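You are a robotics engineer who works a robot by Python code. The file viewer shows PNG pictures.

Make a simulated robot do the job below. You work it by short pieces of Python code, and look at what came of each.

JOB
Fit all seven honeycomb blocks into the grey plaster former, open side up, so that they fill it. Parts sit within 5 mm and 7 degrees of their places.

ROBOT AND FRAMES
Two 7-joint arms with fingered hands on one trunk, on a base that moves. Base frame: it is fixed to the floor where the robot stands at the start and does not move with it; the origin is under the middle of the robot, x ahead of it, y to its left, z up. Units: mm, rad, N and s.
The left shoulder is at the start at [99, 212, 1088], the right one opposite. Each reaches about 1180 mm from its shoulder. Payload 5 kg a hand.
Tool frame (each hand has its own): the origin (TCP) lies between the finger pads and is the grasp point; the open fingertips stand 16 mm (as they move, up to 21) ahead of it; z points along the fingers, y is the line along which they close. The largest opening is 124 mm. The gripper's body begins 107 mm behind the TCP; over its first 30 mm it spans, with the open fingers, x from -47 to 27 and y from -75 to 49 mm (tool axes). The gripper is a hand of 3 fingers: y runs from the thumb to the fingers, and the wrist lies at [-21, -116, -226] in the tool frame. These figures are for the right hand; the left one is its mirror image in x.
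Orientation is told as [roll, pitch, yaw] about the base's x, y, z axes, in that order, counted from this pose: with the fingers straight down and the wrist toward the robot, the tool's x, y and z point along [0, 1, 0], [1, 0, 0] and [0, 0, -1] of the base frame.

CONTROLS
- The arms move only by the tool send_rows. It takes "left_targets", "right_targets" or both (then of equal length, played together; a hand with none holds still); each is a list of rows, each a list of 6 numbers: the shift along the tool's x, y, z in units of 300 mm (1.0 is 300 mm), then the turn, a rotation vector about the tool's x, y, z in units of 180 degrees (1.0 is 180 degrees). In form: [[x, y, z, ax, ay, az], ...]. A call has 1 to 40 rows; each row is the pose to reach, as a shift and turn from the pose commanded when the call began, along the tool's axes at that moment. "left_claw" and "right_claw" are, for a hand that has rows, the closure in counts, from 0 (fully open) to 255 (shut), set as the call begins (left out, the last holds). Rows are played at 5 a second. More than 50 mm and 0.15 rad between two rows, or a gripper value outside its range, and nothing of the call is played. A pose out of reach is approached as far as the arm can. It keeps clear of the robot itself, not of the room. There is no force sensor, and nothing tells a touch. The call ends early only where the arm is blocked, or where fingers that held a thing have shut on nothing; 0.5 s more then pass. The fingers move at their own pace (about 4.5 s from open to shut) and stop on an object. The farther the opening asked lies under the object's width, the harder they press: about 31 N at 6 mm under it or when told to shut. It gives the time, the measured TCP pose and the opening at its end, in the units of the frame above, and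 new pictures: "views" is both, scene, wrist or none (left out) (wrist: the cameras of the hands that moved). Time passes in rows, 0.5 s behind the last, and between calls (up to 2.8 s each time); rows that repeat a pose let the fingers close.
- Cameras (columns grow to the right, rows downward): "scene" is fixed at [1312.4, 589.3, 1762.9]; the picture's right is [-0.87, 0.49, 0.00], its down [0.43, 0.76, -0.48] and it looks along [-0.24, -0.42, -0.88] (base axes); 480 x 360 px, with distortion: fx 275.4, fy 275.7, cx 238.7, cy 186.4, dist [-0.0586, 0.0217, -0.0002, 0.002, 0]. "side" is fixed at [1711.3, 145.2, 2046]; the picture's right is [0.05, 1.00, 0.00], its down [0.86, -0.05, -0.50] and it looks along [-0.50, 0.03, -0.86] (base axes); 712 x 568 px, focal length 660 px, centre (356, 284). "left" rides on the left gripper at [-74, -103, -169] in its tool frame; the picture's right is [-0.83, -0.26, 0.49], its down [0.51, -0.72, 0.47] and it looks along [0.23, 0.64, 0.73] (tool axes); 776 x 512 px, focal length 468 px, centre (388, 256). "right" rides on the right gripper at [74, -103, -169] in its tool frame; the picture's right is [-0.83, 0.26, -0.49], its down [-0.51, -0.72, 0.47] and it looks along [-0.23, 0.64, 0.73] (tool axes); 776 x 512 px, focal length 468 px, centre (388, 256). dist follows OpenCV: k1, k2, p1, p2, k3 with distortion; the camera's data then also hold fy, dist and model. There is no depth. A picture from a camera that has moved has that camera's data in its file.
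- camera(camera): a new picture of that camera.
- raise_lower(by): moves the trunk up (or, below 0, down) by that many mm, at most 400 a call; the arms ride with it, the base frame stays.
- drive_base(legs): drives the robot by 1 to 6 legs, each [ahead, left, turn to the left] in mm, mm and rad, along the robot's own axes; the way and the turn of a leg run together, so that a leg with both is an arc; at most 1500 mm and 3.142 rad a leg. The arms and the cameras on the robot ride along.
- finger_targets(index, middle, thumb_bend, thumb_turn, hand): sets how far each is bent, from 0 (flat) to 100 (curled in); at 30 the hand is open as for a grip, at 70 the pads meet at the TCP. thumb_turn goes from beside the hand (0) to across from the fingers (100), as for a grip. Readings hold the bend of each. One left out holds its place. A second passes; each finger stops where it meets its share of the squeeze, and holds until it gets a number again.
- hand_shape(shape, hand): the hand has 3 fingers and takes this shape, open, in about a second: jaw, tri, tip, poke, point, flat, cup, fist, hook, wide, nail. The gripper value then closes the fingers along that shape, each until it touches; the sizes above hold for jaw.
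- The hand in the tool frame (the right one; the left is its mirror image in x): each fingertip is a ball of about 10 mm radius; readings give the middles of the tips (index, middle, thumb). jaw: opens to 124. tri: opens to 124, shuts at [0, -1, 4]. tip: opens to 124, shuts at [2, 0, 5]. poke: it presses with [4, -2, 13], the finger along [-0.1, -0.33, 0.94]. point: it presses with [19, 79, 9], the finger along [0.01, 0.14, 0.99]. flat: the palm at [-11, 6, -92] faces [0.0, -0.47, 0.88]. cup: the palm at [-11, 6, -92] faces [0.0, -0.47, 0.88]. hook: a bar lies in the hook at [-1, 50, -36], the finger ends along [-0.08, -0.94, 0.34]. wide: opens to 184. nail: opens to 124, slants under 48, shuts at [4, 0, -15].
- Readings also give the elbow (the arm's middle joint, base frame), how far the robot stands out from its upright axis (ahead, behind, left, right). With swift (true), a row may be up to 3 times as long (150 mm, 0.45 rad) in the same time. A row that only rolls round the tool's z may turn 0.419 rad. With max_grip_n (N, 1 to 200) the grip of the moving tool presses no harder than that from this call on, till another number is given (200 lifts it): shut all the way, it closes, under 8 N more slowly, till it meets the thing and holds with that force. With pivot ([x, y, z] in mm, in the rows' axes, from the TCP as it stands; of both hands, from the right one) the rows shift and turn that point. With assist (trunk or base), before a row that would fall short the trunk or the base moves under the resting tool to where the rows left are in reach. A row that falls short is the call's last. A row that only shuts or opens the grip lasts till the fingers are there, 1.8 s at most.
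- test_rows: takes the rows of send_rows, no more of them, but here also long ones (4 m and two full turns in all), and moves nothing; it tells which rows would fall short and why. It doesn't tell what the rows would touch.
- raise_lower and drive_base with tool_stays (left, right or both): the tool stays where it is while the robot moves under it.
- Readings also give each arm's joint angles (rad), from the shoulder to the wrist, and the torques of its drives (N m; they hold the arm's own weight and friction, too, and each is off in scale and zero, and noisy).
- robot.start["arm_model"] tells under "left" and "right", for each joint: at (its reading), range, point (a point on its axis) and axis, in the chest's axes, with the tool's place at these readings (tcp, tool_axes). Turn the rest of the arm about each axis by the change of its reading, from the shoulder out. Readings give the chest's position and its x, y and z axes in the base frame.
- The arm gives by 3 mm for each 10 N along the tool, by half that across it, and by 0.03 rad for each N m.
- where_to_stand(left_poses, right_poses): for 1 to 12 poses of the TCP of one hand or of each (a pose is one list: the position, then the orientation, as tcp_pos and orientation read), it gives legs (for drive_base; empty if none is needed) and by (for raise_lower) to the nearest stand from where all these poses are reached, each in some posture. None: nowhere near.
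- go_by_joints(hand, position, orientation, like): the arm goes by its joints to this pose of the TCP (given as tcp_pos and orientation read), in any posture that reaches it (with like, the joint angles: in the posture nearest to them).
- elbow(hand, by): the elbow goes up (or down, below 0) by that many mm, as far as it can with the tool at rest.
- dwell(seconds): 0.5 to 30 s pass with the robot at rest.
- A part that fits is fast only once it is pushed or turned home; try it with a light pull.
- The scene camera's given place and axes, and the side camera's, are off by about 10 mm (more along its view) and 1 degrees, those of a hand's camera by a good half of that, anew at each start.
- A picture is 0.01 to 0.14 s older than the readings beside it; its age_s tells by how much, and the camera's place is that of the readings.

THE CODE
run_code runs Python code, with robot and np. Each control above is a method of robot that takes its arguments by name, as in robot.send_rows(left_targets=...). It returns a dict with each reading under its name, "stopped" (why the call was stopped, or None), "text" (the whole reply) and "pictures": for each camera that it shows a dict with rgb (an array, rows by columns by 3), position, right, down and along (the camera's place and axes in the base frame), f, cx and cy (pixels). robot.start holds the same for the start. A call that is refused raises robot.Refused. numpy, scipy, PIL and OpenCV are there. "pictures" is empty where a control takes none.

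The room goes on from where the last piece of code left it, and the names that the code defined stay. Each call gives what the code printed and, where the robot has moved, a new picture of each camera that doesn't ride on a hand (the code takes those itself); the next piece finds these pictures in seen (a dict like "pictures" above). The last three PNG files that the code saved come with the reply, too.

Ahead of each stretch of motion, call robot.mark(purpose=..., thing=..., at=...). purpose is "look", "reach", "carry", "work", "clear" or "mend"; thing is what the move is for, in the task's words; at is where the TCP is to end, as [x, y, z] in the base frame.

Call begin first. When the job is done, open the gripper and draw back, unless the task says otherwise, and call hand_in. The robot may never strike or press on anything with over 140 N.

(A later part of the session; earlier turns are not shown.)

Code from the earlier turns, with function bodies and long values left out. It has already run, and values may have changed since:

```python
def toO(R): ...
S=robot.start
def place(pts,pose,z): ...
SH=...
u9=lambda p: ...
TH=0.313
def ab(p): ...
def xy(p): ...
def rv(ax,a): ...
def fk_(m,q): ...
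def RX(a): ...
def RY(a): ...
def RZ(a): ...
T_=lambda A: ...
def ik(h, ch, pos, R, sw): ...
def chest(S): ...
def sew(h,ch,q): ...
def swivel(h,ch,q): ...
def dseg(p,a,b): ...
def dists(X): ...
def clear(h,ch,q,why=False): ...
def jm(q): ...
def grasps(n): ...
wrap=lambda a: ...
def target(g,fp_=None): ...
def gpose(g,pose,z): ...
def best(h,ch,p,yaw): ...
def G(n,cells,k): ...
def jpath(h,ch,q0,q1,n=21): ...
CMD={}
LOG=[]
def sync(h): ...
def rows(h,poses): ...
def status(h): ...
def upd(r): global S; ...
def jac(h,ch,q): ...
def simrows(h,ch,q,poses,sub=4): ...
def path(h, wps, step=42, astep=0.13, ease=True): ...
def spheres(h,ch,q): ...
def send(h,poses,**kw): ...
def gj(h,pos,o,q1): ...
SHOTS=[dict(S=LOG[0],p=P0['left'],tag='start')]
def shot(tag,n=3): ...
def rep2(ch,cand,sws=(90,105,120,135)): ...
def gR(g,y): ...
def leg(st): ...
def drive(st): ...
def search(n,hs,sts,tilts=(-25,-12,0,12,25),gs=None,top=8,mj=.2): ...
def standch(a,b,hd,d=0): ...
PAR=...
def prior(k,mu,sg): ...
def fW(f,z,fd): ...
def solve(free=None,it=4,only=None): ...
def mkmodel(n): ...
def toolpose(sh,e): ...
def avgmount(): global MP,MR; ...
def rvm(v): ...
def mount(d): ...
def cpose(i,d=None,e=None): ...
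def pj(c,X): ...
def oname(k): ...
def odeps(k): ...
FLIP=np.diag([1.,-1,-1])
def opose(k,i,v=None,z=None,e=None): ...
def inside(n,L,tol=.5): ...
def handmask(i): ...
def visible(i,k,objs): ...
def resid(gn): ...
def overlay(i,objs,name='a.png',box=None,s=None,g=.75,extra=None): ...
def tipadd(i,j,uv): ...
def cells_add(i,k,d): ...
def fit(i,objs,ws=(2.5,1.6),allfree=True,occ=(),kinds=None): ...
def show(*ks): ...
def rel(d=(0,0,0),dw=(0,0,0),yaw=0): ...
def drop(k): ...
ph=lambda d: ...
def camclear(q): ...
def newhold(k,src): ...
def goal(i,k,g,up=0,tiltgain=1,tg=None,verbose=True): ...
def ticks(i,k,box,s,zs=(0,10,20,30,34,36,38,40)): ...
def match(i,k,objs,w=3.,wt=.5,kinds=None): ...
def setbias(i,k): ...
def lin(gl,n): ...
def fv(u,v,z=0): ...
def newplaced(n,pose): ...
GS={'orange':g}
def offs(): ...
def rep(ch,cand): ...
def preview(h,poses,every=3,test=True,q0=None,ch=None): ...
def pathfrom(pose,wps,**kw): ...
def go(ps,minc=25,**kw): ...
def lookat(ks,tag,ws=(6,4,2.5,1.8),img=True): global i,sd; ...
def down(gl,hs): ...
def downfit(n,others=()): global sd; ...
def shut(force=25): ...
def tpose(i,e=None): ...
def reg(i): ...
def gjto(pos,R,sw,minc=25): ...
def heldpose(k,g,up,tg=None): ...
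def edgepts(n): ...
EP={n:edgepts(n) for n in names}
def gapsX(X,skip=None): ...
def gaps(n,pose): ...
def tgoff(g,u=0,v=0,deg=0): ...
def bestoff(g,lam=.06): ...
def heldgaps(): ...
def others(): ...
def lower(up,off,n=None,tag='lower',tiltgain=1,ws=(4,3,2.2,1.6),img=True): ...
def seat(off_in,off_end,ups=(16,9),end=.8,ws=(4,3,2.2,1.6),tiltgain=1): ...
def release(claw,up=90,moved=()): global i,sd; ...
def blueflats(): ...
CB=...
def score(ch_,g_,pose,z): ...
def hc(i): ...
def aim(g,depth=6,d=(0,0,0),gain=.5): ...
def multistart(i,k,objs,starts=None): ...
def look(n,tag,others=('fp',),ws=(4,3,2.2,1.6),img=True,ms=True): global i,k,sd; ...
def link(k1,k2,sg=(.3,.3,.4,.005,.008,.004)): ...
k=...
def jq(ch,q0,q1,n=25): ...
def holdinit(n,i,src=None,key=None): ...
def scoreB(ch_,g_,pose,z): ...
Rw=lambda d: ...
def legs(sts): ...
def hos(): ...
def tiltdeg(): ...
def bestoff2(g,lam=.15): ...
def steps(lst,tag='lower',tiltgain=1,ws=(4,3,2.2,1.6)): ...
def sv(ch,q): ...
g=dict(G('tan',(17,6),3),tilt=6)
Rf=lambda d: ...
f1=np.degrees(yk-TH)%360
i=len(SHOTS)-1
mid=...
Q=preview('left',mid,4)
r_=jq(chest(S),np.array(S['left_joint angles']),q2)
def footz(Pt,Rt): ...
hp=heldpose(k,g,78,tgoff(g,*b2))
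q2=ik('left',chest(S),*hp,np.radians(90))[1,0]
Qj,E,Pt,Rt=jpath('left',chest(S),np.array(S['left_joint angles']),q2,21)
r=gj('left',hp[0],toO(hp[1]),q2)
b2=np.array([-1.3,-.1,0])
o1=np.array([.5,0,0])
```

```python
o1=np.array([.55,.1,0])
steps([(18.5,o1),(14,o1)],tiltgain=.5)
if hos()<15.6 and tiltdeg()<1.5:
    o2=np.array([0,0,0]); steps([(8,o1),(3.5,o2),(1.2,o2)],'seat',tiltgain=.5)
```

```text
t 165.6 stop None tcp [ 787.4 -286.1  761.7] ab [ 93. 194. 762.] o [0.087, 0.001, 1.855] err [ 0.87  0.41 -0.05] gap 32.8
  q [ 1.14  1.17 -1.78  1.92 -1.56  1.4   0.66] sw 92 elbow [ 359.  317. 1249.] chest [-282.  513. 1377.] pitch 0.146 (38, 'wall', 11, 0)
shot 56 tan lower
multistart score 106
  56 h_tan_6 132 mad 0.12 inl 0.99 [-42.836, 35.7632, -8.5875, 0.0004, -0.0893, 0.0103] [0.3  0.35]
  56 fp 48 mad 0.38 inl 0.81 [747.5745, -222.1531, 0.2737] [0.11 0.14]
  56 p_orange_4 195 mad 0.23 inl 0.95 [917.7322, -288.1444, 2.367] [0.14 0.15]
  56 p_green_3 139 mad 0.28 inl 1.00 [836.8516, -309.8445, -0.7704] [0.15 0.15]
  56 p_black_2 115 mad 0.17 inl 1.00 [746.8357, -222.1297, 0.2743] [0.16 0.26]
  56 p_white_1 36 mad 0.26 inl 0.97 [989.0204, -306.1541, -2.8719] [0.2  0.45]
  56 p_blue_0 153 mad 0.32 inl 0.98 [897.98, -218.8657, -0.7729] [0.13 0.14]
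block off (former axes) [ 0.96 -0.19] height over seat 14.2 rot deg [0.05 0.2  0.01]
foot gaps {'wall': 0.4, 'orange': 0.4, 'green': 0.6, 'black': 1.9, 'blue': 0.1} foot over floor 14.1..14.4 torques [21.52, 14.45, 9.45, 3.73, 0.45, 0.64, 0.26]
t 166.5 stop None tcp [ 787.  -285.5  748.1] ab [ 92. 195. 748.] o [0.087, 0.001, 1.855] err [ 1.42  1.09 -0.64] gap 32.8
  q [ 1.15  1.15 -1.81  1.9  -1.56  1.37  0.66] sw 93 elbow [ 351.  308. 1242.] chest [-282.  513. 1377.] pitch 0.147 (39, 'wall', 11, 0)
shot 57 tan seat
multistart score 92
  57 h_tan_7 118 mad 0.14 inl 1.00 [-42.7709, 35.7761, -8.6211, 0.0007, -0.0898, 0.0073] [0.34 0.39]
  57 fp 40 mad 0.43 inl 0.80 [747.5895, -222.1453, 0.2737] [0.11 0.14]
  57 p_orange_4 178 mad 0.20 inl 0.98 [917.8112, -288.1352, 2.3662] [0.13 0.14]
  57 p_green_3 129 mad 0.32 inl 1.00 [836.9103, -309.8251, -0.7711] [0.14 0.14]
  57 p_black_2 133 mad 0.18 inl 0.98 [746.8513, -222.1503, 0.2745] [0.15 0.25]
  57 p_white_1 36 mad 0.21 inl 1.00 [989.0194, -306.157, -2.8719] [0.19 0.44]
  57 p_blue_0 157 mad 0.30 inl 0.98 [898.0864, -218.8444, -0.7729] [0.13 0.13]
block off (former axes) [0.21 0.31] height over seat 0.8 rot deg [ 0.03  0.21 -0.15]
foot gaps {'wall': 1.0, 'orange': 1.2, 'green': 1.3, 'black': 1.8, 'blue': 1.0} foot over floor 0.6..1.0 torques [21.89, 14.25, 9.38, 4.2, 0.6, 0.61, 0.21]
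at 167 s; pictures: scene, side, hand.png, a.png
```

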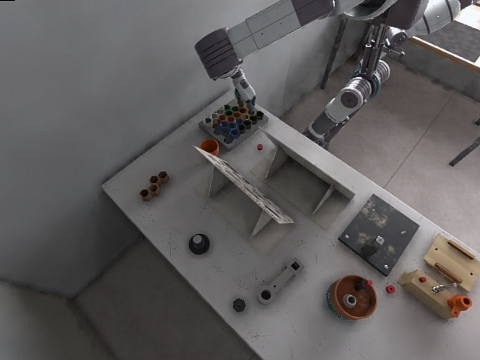

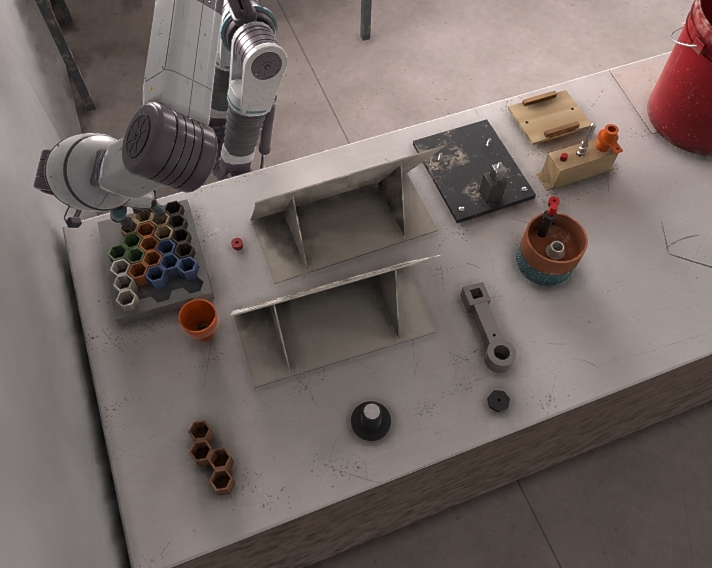

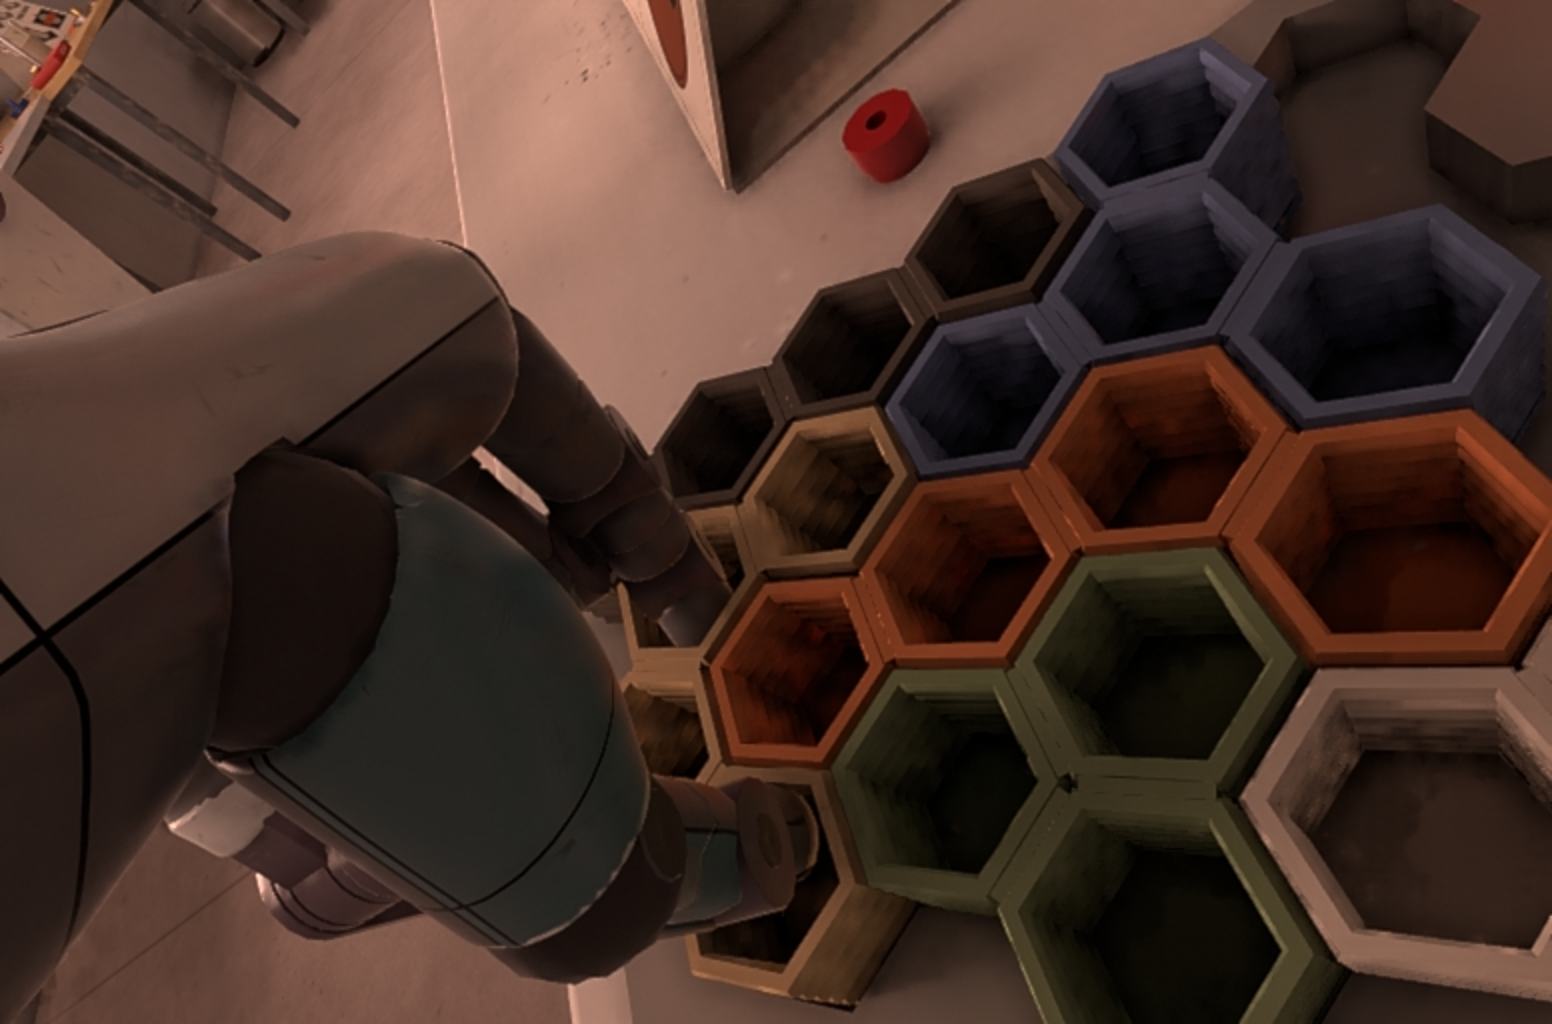

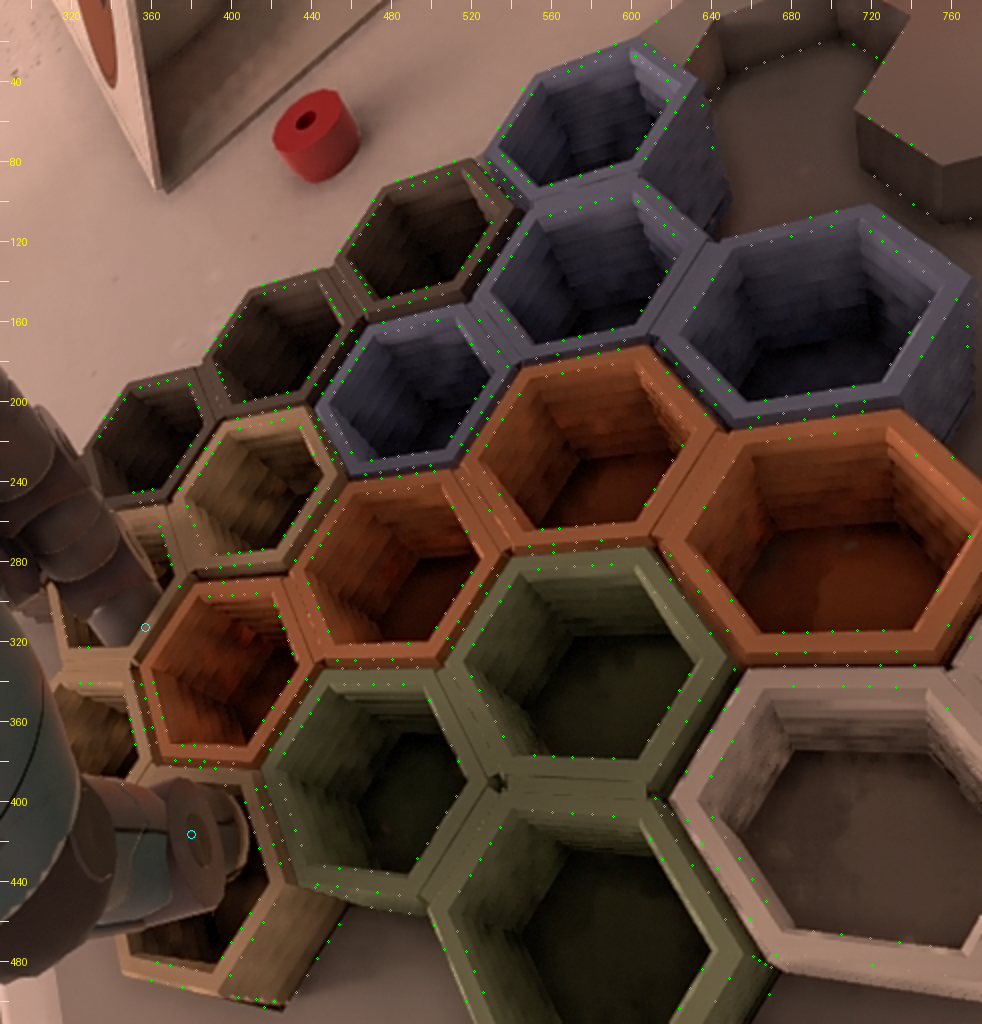

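```python
release(164)
ch=chest(S); q0=np.array(S['left_joint angles'])
rep(ch,[dict(c,tilt=t) for c in CB['brown'][:4] for t in (0,)])
for g_ in (dict(G('brown',(16,5),1),tilt=5),dict(G('brown',(21,10),1),tilt=5)):
    pk,yk=gpose(g_,PAR['t_brown'],737); Rk=gR(g_,yk); Rf=lambda d:gR(g_,TH+np.radians(d))
    print(g_['cells'],'cells in tool',((place(SH['brown']*42,PAR['t_brown'],742)-pk)@Rk).round())
    ps=path('left',[(xy([300,200,865]),Rf(68)),(xy([520,185,865]),Rf(40)),(pk+[0,0,50],Rk),(pk,Rk)]); Q=preview('left',ps,3)
```

```text
t 168.0 stop None tcp [ 786.4 -286.4  749.9] ab [ 92. 194. 750.] o [0.087, 0.001, 1.855] err [0.82 0.19 1.16] gap 43.5
  q [ 1.15  1.15 -1.81  1.9  -1.56  1.37  0.66] sw 93 elbow [ 355.  310. 1246.] chest [-282.  513. 1377.] pitch 0.147 (39, 'wall', 11, 0)
[[0.1, 32.0, 5.2], [11.8, -4.4, -61.7], [0.2, -34.1, 4.6]]
t 169.4 stop None tcp [ 785.4 -288.2  838.8] ab [ 90. 192. 839.] o [0.087, 0.001, 1.855] err [-0.18 -1.61  0.06] gap 43.5
  q [ 1.23  1.25 -1.74  2.05 -1.5   1.49  0.71] sw 88 elbow [ 374.  338. 1282.] chest [-282.  513. 1377.] pitch 0.147 (37, 'wall', 11, 0)
shot 58 tan placed
  58 fp 83 mad 0.13 inl 0.90 [747.5513, -222.1404, 0.2737] [0.1  0.13]
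  58 p_orange_5 208 mad 0.14 inl 1.00 [918.1209, -288.058, 2.3627] [0.2  0.24]
  58 p_green_4 135 mad 0.13 inl 0.93 [836.9857, -309.8195, -0.7733] [0.22 0.26]
  58 p_black_3 198 mad 0.09 inl 0.99 [746.7078, -222.0877, 0.2735] [0.26 0.33]
  58 p_white_2 41 mad 0.30 inl 1.00 [988.7573, -306.1692, -2.8717] [0.31 0.52]
  58 p_blue_1 209 mad 0.13 inl 1.00 [898.8497, -218.6292, -0.774] [0.19 0.22]
  58 p_tan_0 201 mad 0.13 inl 0.99 [817.2846, -239.5765, -2.8639] [0.29 0.25]
   orange off [-0.45 -0.19] deg -0.31
   green off [-0.59  0.54] deg 0.01
   black off [-0.8   0.27] deg -0.01
   white off [-0.48 -0.44] deg -0.22
   blue off [-0.38 -1.14] deg -0.03
   tan off [-0.46  0.59] deg 0.23
zp [752.91] +- [0.42]
brown  (None, 15) 1   0  | far | -152 .-----03333.......... .-----03333..........
brown  (None, 15) 4   0  |  -42 -----------00........ ......-----0......... | -152 .-----03333.......... .-----03333..........
brown  (15, None) 1   0  |  -42 -----------00........ ......-----0......... |   27 33......33........... 3.......33333........
brown  (15, None) 4   0  | far |   27 33......33........... 3.......33333........
(16, 5) cells in tool [[ 21. -73.  -3.]
 [  0. -36.  -5.]
 [ 21.  -0.  -3.]
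 [  0.  36.  -5.]]
0 [113. 196. 843.] phi 87 [ 1.23  1.29 -1.74  2.04 -1.51  1.51  0.65] sw 87 (40, 'wall', 11) jm 0.47 cam 105
3 [234. 200. 862.] phi 75 [ 1.27  1.43 -1.75  1.98 -1.62  1.62  0.28] sw 83 (49, 'wall', 11) jm 0.39 cam 111
6 [357. 197. 865.] phi 61 [ 1.28  1.52 -1.76  1.85 -1.79  1.63 -0.14] sw 79 (56, 'wall', 11) jm 0.37 cam 111
9 [480. 187. 865.] phi 45 [ 1.28  1.57 -1.76  1.68 -1.96  1.53 -0.57] sw 78 (46, 'wall', 16) jm 0.48 cam 111
12 [602. 186. 852.] phi 30 [ 1.25  1.57 -1.79  1.44 -2.07  1.29 -0.96] sw 79 (53, 'wall', 16) jm 0.72 cam 111
15 [699. 190. 786.] phi 18 [ 1.15  1.44 -1.87  1.09 -2.01  0.93 -1.23] sw 88 (69, 'wall', 16) jm 0.70 cam 111
17 [699. 190. 737.] phi 18 [ 1.07  1.35 -1.9   0.98 -1.95  0.84 -1.21] sw 94 (51, 'board2', 9) jm 0.67 cam 111
worst (40, 'wall', 11, 0) n 18 jm 0.37 cam 105
every row is in reach
(21, 10) cells in tool [[  0. -36.  -5.]
 [-20.  -0.  -7.]
 [  0.  36.  -5.]
 [-20.  73.  -7.]]
0 [113. 196. 843.] phi 87 [ 1.23  1.29 -1.74  2.04 -1.51  1.51  0.65] sw 87 (40, 'wall', 11) jm 0.47 cam 105
3 [235. 200. 862.] phi 75 [ 1.27  1.44 -1.75  1.98 -1.62  1.62  0.27] sw 83 (49, 'wall', 11) jm 0.39 cam 111
6 [359. 197. 865.] phi 61 [ 1.28  1.52 -1.75  1.85 -1.79  1.63 -0.15] sw 79 (55, 'wall', 11) jm 0.37 cam 111
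9 [482. 186. 865.] phi 45 [ 1.28  1.56 -1.76  1.67 -1.96  1.53 -0.58] sw 78 (45, 'wall', 16) jm 0.48 cam 111
12 [602. 191. 842.] phi 27 [ 1.24  1.57 -1.8   1.45 -2.09  1.24 -0.97] sw 80 (61, 'wall', 16) jm 0.76 cam 111
15 [658. 199. 754.] phi 18 [ 1.12  1.44 -1.9   1.19 -2.07  0.93 -1.08] sw 91 (59, 'board2', 9) jm 0.67 cam 111
16 [658. 199. 737.] phi 18 [ 1.1   1.41 -1.91  1.15 -2.06  0.9  -1.07] sw 93 (50, 'board2', 9) jm 0.66 cam 111
worst (40, 'wall', 11, 0) n 17 jm 0.37 cam 105
every row is in reach
at 169 s; pictures: scene, side, hand.png, a.png
```

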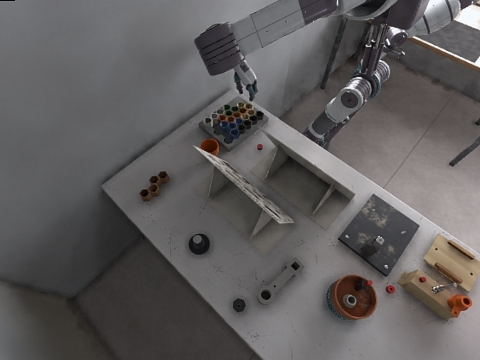

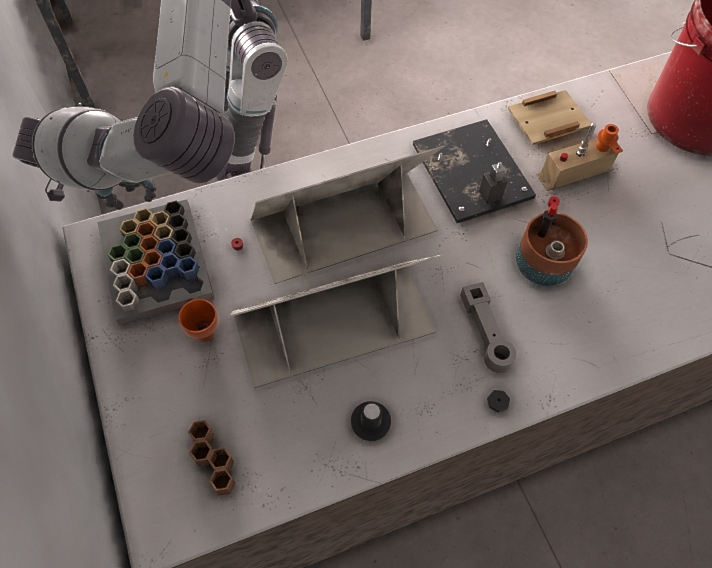

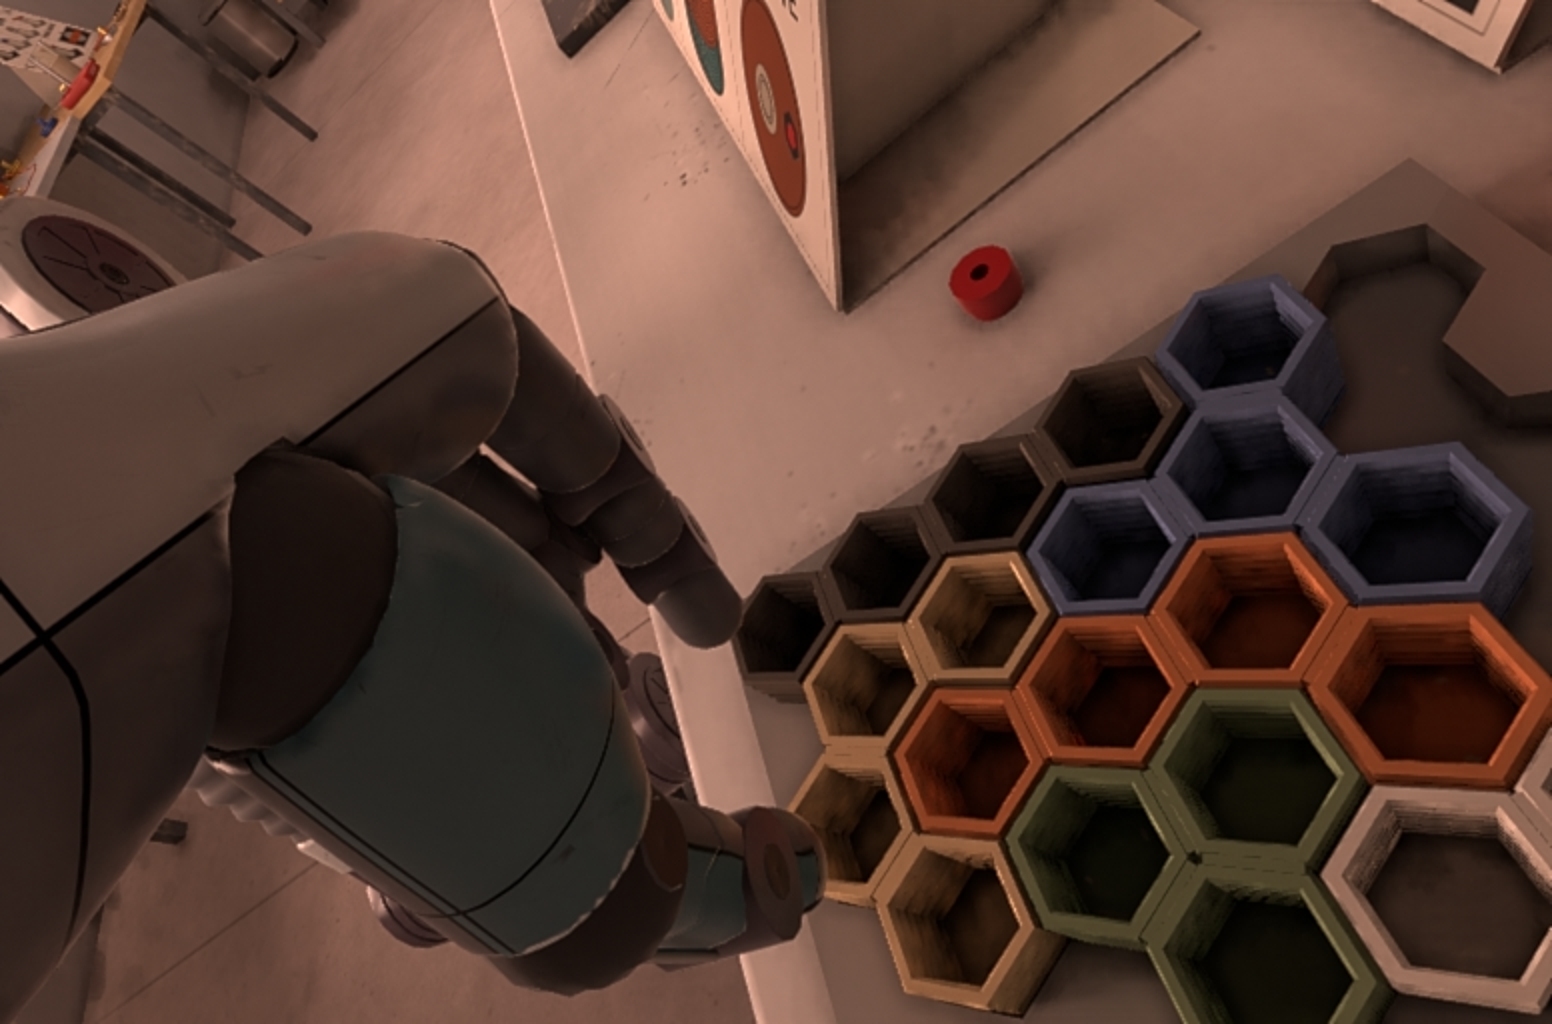

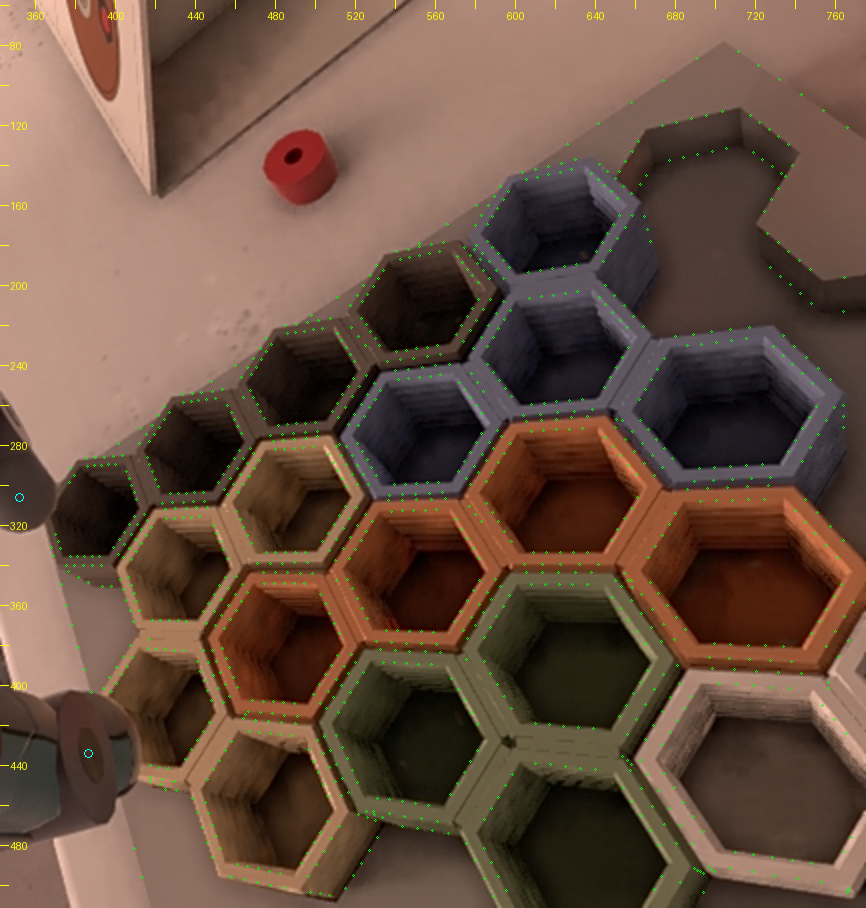

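```python
g0_=G('brown',(21,10),1); print(g0_)
gE=dict(g0_,loc=SH['brown'].mean(0)*42,ya=np.radians(17.2),cells=(21,5),tilt=0)
rep(ch,[dict(gE,tilt=t) for t in (-4,0,4)])
g_=gE; pk,yk=gpose(g_,PAR['t_brown'],737); Rk=gR(g_,yk); Rf=lambda d:gR(g_,TH+np.radians(d)); pp,yp=gpose(g_,target(g_,PAR['fp']),748); Rp=gR(g_,yp)
print('cells in tool',((place(SH['brown']*42,PAR['t_brown'],742)-pk)@Rk).round(1))
print(pj(mount(PAR['left']),(place(SH['brown']*42,PAR['t_brown'],742)-pk)@Rk))
ps=path('left',[(xy([300,205,860]),Rf(62)),(xy([520,185,860]),Rf(28)),(pk+[0,0,50],Rk),(pk,Rk)]); Q=preview('left',ps,3)
ps2=pathfrom(ps[-1],[(pk+[0,0,40],Rk),(xy([520,170,870]),Rf(25)),(xy([330,200,865]),Rf(66)),(pp+[0,0,50],Rp),(pp,Rp)]); preview('left',ps2,3,q0=Q[-1]);
print([(l['left_finger_gap'],l['left_fingertips']) for l in LOG if 'left_fingertips' in l and l['left_finger_gap']>60][-4:])
```

```text
{'n': 'brown', 'loc': array([31.5 , 18.19]), 'ya': np.float64(0.5235987755982989), 'k': 1, 'c0': 21, 'need': ['in', 'in'], 'cells': (21, 10), 'off': 10}
brown  (21, 5)    1  -4  |    4 ---------0012........ ......---0012........ |   74 ..........555........ .........5555........
brown  (21, 5)    1   0  |    4 ---------0123........ ......---0123........ |   74 ..................... .........5555........
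brown  (21, 5)    1   4  |    4 --------01234........ ......--01234........ |   74 ..................... ........55555........
cells in tool [[ -1.8 -55.5  -5. ]
 [-14.3 -15.4  -5. ]
 [ 14.3  15.4  -5. ]
 [  1.8  55.5  -5. ]]
[[393.75 483.89]
 [392.22 370.62]
 [323.34 340.53]
 [328.85 264.17]]
0 [112. 196. 842.] phi 86 [ 1.23  1.28 -1.75  2.05 -1.53  1.52  0.66] sw 88 (42, 'wall', 11) jm 0.46 cam 105
3 [230. 205. 857.] phi 71 [ 1.27  1.42 -1.77  2.03 -1.71  1.63  0.33] sw 84 (61, 'wall', 11) jm 0.37 cam 110
6 [349. 202. 860.] phi 55 [ 1.27  1.53 -1.79  1.94 -1.93  1.61 -0.09] sw 81 (70, 'wall', 16) jm 0.39 cam 111
9 [468. 188. 860.] phi 36 [ 1.27  1.61 -1.79  1.8  -2.13  1.45 -0.54] sw 79 (63, 'wall', 16) jm 0.56 cam 111
12 [586. 187. 849.] phi 18 [ 1.24  1.64 -1.82  1.59 -2.24  1.14 -0.93] sw 80 (79, 'wall', 16) jm 0.62 cam 111
15 [679. 194. 785.] phi 5 [ 1.15  1.54 -1.92  1.27 -2.23  0.74 -1.14] sw 89 (57, 'board2', 10) jm 0.64 cam 111
17 [679. 194. 737.] phi 5 [ 1.09  1.45 -1.96  1.17 -2.21  0.66 -1.07] sw 95 (31, 'board2', 9) jm 0.60 cam 111
worst (31, 'board2', 9, 17) n 18 jm 0.36 cam 105
every row is in reach
0 [679. 194. 760.] phi 5 [ 1.12  1.49 -1.94  1.22 -2.22  0.7  -1.1 ] sw 92 (43, 'board2', 10) jm 0.62 cam 111
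3 [605. 178. 847.] phi 14 [ 1.24  1.63 -1.83  1.54 -2.26  1.07 -1.01] sw 80 (77, 'wall', 16) jm 0.61 cam 111
6 [486. 173. 870.] phi 31 [ 1.29  1.61 -1.78  1.77 -2.16  1.42 -0.65] sw 78 (52, 'wall', 16) jm 0.58 cam 111
9 [390. 190. 868.] phi 53 [ 1.29  1.55 -1.78  1.87 -1.95  1.6  -0.21] sw 79 (58, 'wall', 16) jm 0.40 cam 111
12 [288. 204. 835.] phi 73 [ 1.25  1.44 -1.8   1.92 -1.74  1.59  0.23] sw 84 (59, 'wall', 11) jm 0.42 cam 111
15 [272. 205. 748.] phi 75 [ 1.16  1.31 -1.85  1.79 -1.74  1.44  0.28] sw 91 (55, 'funnel', 18) jm 0.57 cam 111
worst (43, 'board2', 10, 0) n 16 jm 0.37 cam 111
[(116.0, [[0.4, 71.0, 3.6], [13.1, -4.4, -56.6], [0.4, -71.9, 2.1]]), (116.0, [[0.4, 71.0, 3.6], [13.1, -4.4, -56.6], [0.4, -71.9, 2.1]]), (116.0, [[0.4, 71.0, 3.6], [13.1, -4.4, -56.6], [0.4, -71.9, 2.1]]), (116.0, [[0.4, 71.0, 3.6], [13.1, -4.4, -56.6], [0.4, -71.9, 2.1]])]
at 169 s; pictures: scene, side
```

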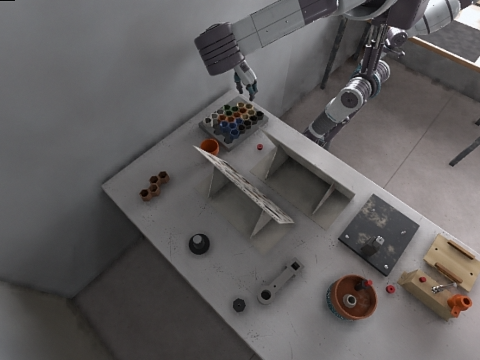

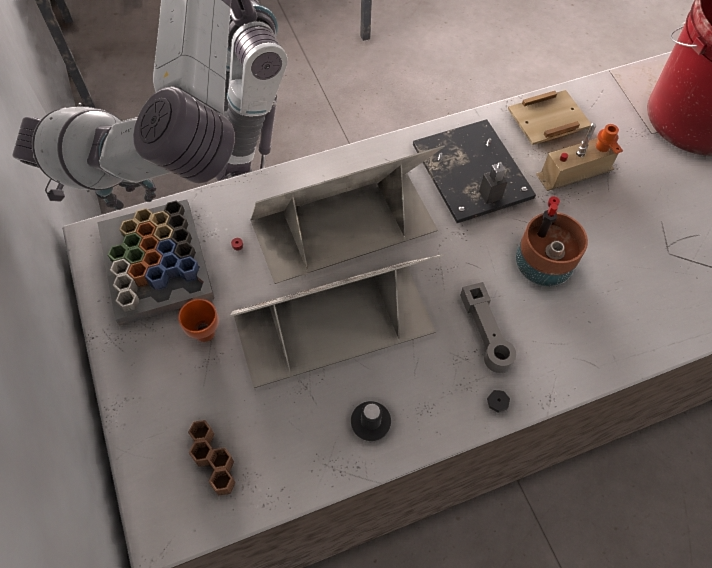

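```python
g=dict(gE,tilt=4); GS['brown']=g
pk,yk=gpose(g,PAR['t_brown'],737); Rk=gR(g,yk); Rf=lambda d:gR(g,TH+np.radians(d))
ps=path('left',[(xy([300,210,860]),Rf(62)),(xy([520,188,860]),Rf(28)),(pk+[0,0,45],Rk)])
robot.mark(purpose='reach',thing='brown honeycomb block',at=pk.tolist())
go(ps,left_claw=78,minc=35)
lookat(['t_brown'],'brown hover',(8,6,4,2.5,1.8)); print(S['left_fingertips'])
gl=aim(g,5); preview('left',down(gl,[32,20,9,0]),1)
```

```text
t 173.3 stop None tcp [1347.2 -106.5  780.9] ab [680. 192. 781.] o [0.072, 0.0, 0.404] err [ 2.29 -1.09 -1.1 ] gap 87.9
  q [ 1.17  1.51 -1.92  1.23 -2.17  0.8  -1.23] sw 89 elbow [ 406.  446. 1331.] chest [-282.  513. 1377.] pitch 0.146 (67, 'board2', 10, 0)
shot 59 brown hover
  59 t_brown 224 mad 0.21 inl 0.97 [1294.6245, -128.9966, 0.1001] [0.34 0.42]
[[0.5, 52.6, 4.9], [12.6, -5.3, -57.2], [-0.2, -53.6, 4.4]]
grasp point in tool [-1.01 -0.63 44.79] cmd-true [-1.76  1.05  0.74]
0 [679. 195. 769.] phi 5 [ 1.15  1.49 -1.93  1.21 -2.17  0.78 -1.21] sw 91 (58, 'board2', 10) jm 0.63 cam 111
1 [678. 195. 757.] phi 5 [ 1.13  1.47 -1.94  1.19 -2.17  0.75 -1.19] sw 92 (49, 'board2', 9) jm 0.62 cam 111
2 [678. 195. 746.] phi 5 [ 1.12  1.45 -1.95  1.16 -2.16  0.73 -1.18] sw 94 (42, 'board2', 9) jm 0.61 cam 111
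3 [678. 195. 737.] phi 5 [ 1.1   1.43 -1.96  1.14 -2.16  0.72 -1.17] sw 95 (36, 'board2', 9) jm 0.61 cam 111
worst (36, 'board2', 9, 3) n 4 jm 0.61 cam 111
every row is in reach
at 173 s; pictures: scene, side, hand.png, a.png
```

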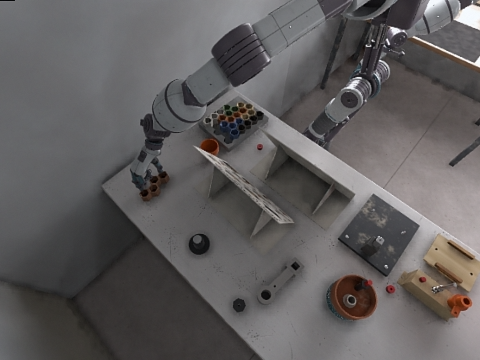

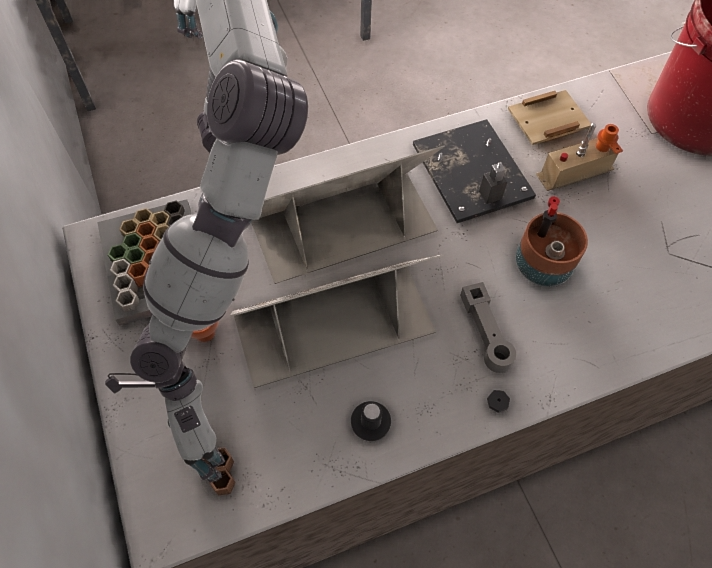

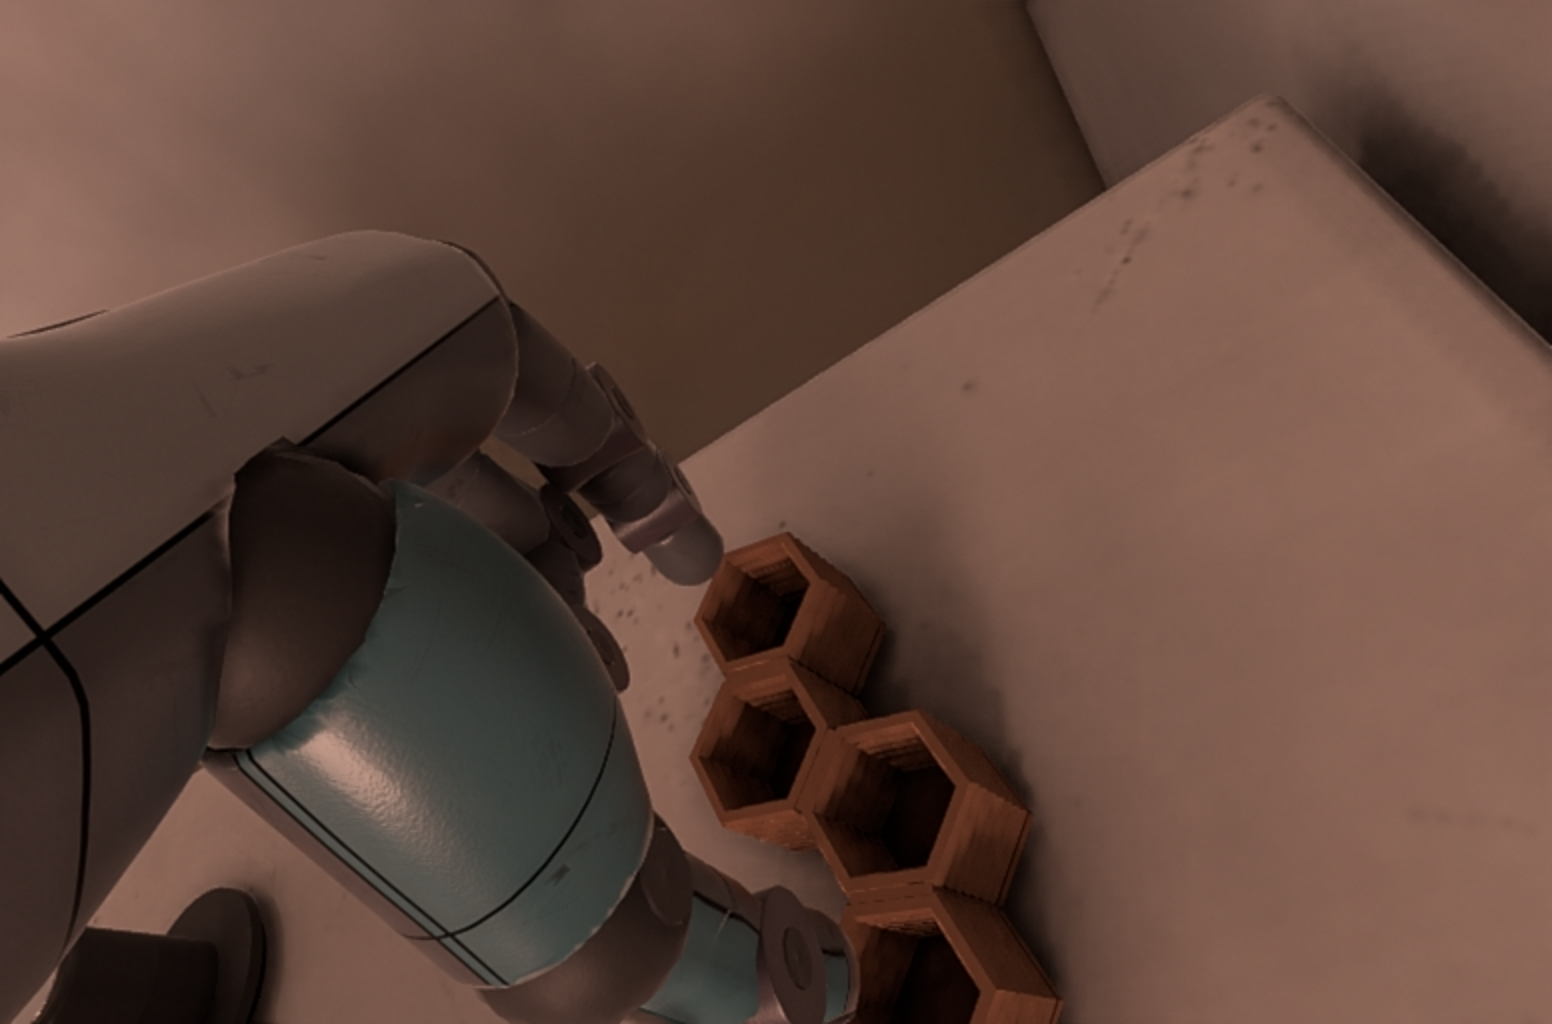

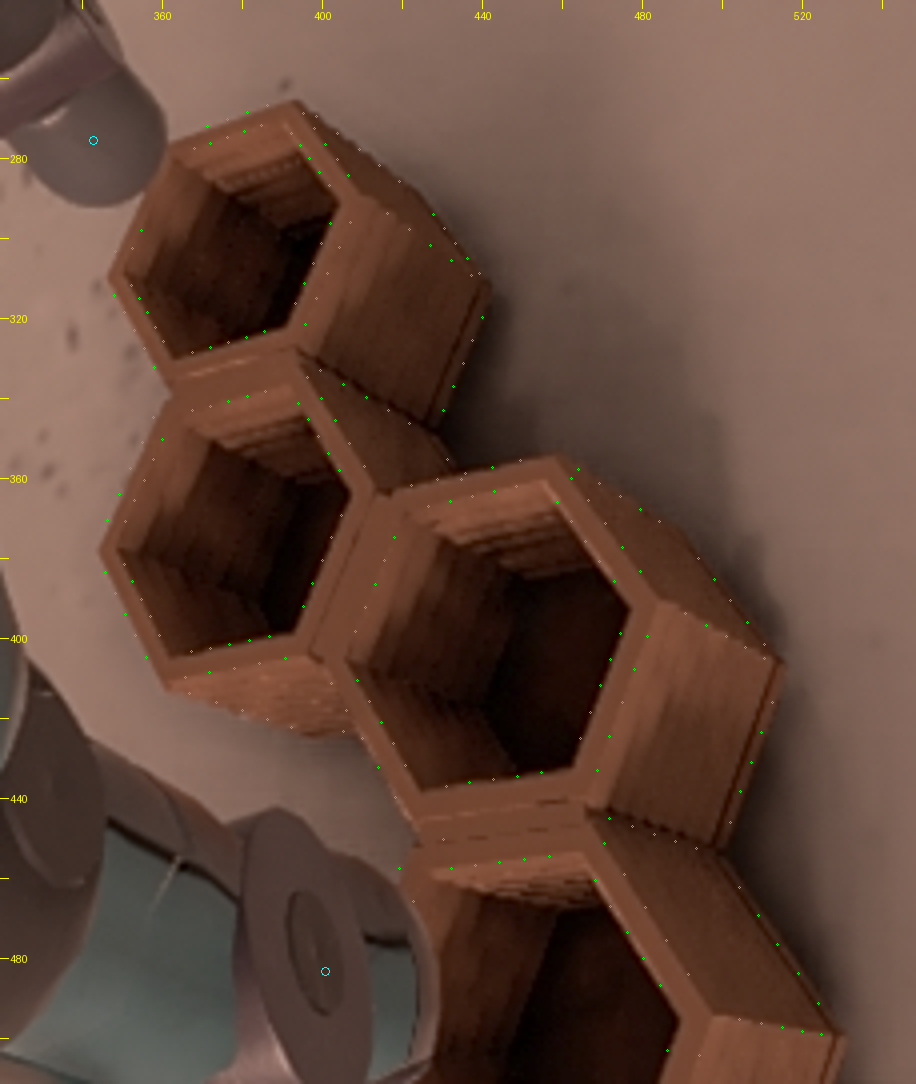

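```python
gl=aim(g,4.2,d=(-.9,0,0)); go(down(gl,[30,18,8,0]),minc=12)
shot('brown down'); i=len(SHOTS)-1; kk=downfit('brown'); print(S['left_fingertips'],S['left_joint torques'])
t_,R_=tpose(i); gp=R_.T@(gpose(g,PAR[kk],PAR['zb'][0])[0]-t_)
if abs(gp[0])<3 and abs(gp[1]+.5)<3 and gp[2]<-2.5:
    shut(); look('brown','shut',others=())
```

```text
grasp point in tool [-1.85 -0.64 43.99] cmd-true [-1.76  1.05  0.74]
t 174.4 stop None tcp [1345.7 -105.   737.3] ab [680. 194. 737.] o [0.068, 0.001, 0.393] err [ 1.04  0.03 -0.32] gap 87.9
  q [ 1.09  1.43 -1.94  1.14 -2.15  0.72 -1.18] sw 95 elbow [ 399.  422. 1305.] chest [-282.  513. 1377.] pitch 0.147 (36, 'board2', 9, 0)
shot 60 brown down
  60 t_brown_d60 165 mad 0.28 inl 0.97 [1293.5875, -129.4932, 0.098] [0.54 0.62]
grasp point (top) in tool [-0.39 -1.23 -4.34] moved [-1.04 -0.49 -0.  ]
[[0.5, 52.6, 4.9], [12.6, -5.3, -57.2], [-0.2, -53.6, 4.4]] [13.39, 27.29, 6.27, -9.0, -1.03, 0.03, 0.2]
t 176.1 stop None tcp [1345.5 -104.9  737.5] ab [679. 194. 738.] o [0.068, 0.001, 0.393] err [ 0.84  0.13 -0.12] gap 70.9
  q [ 1.09  1.43 -1.94  1.14 -2.15  0.72 -1.18] sw 94 elbow [ 399.  422. 1305.] chest [-282.  513. 1377.] pitch 0.147 (37, 'board2', 9, 0)
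[[0.4, 42.5, 5.5], [12.1, -4.6, -64.6], [0.0, -47.5, 4.3]] [47.0, 97.0, 46.0, 100.0]
shot 61 brown shut
multistart score 144
  61 h_brown_1 151 mad 0.06 inl 1.00 [-1.1903, -57.157, -4.4287, 0.0014, -0.0681, 1.8779] [0.46 0.47]
at 176 s; pictures: scene, side, b.png, hand.png, a.png
```

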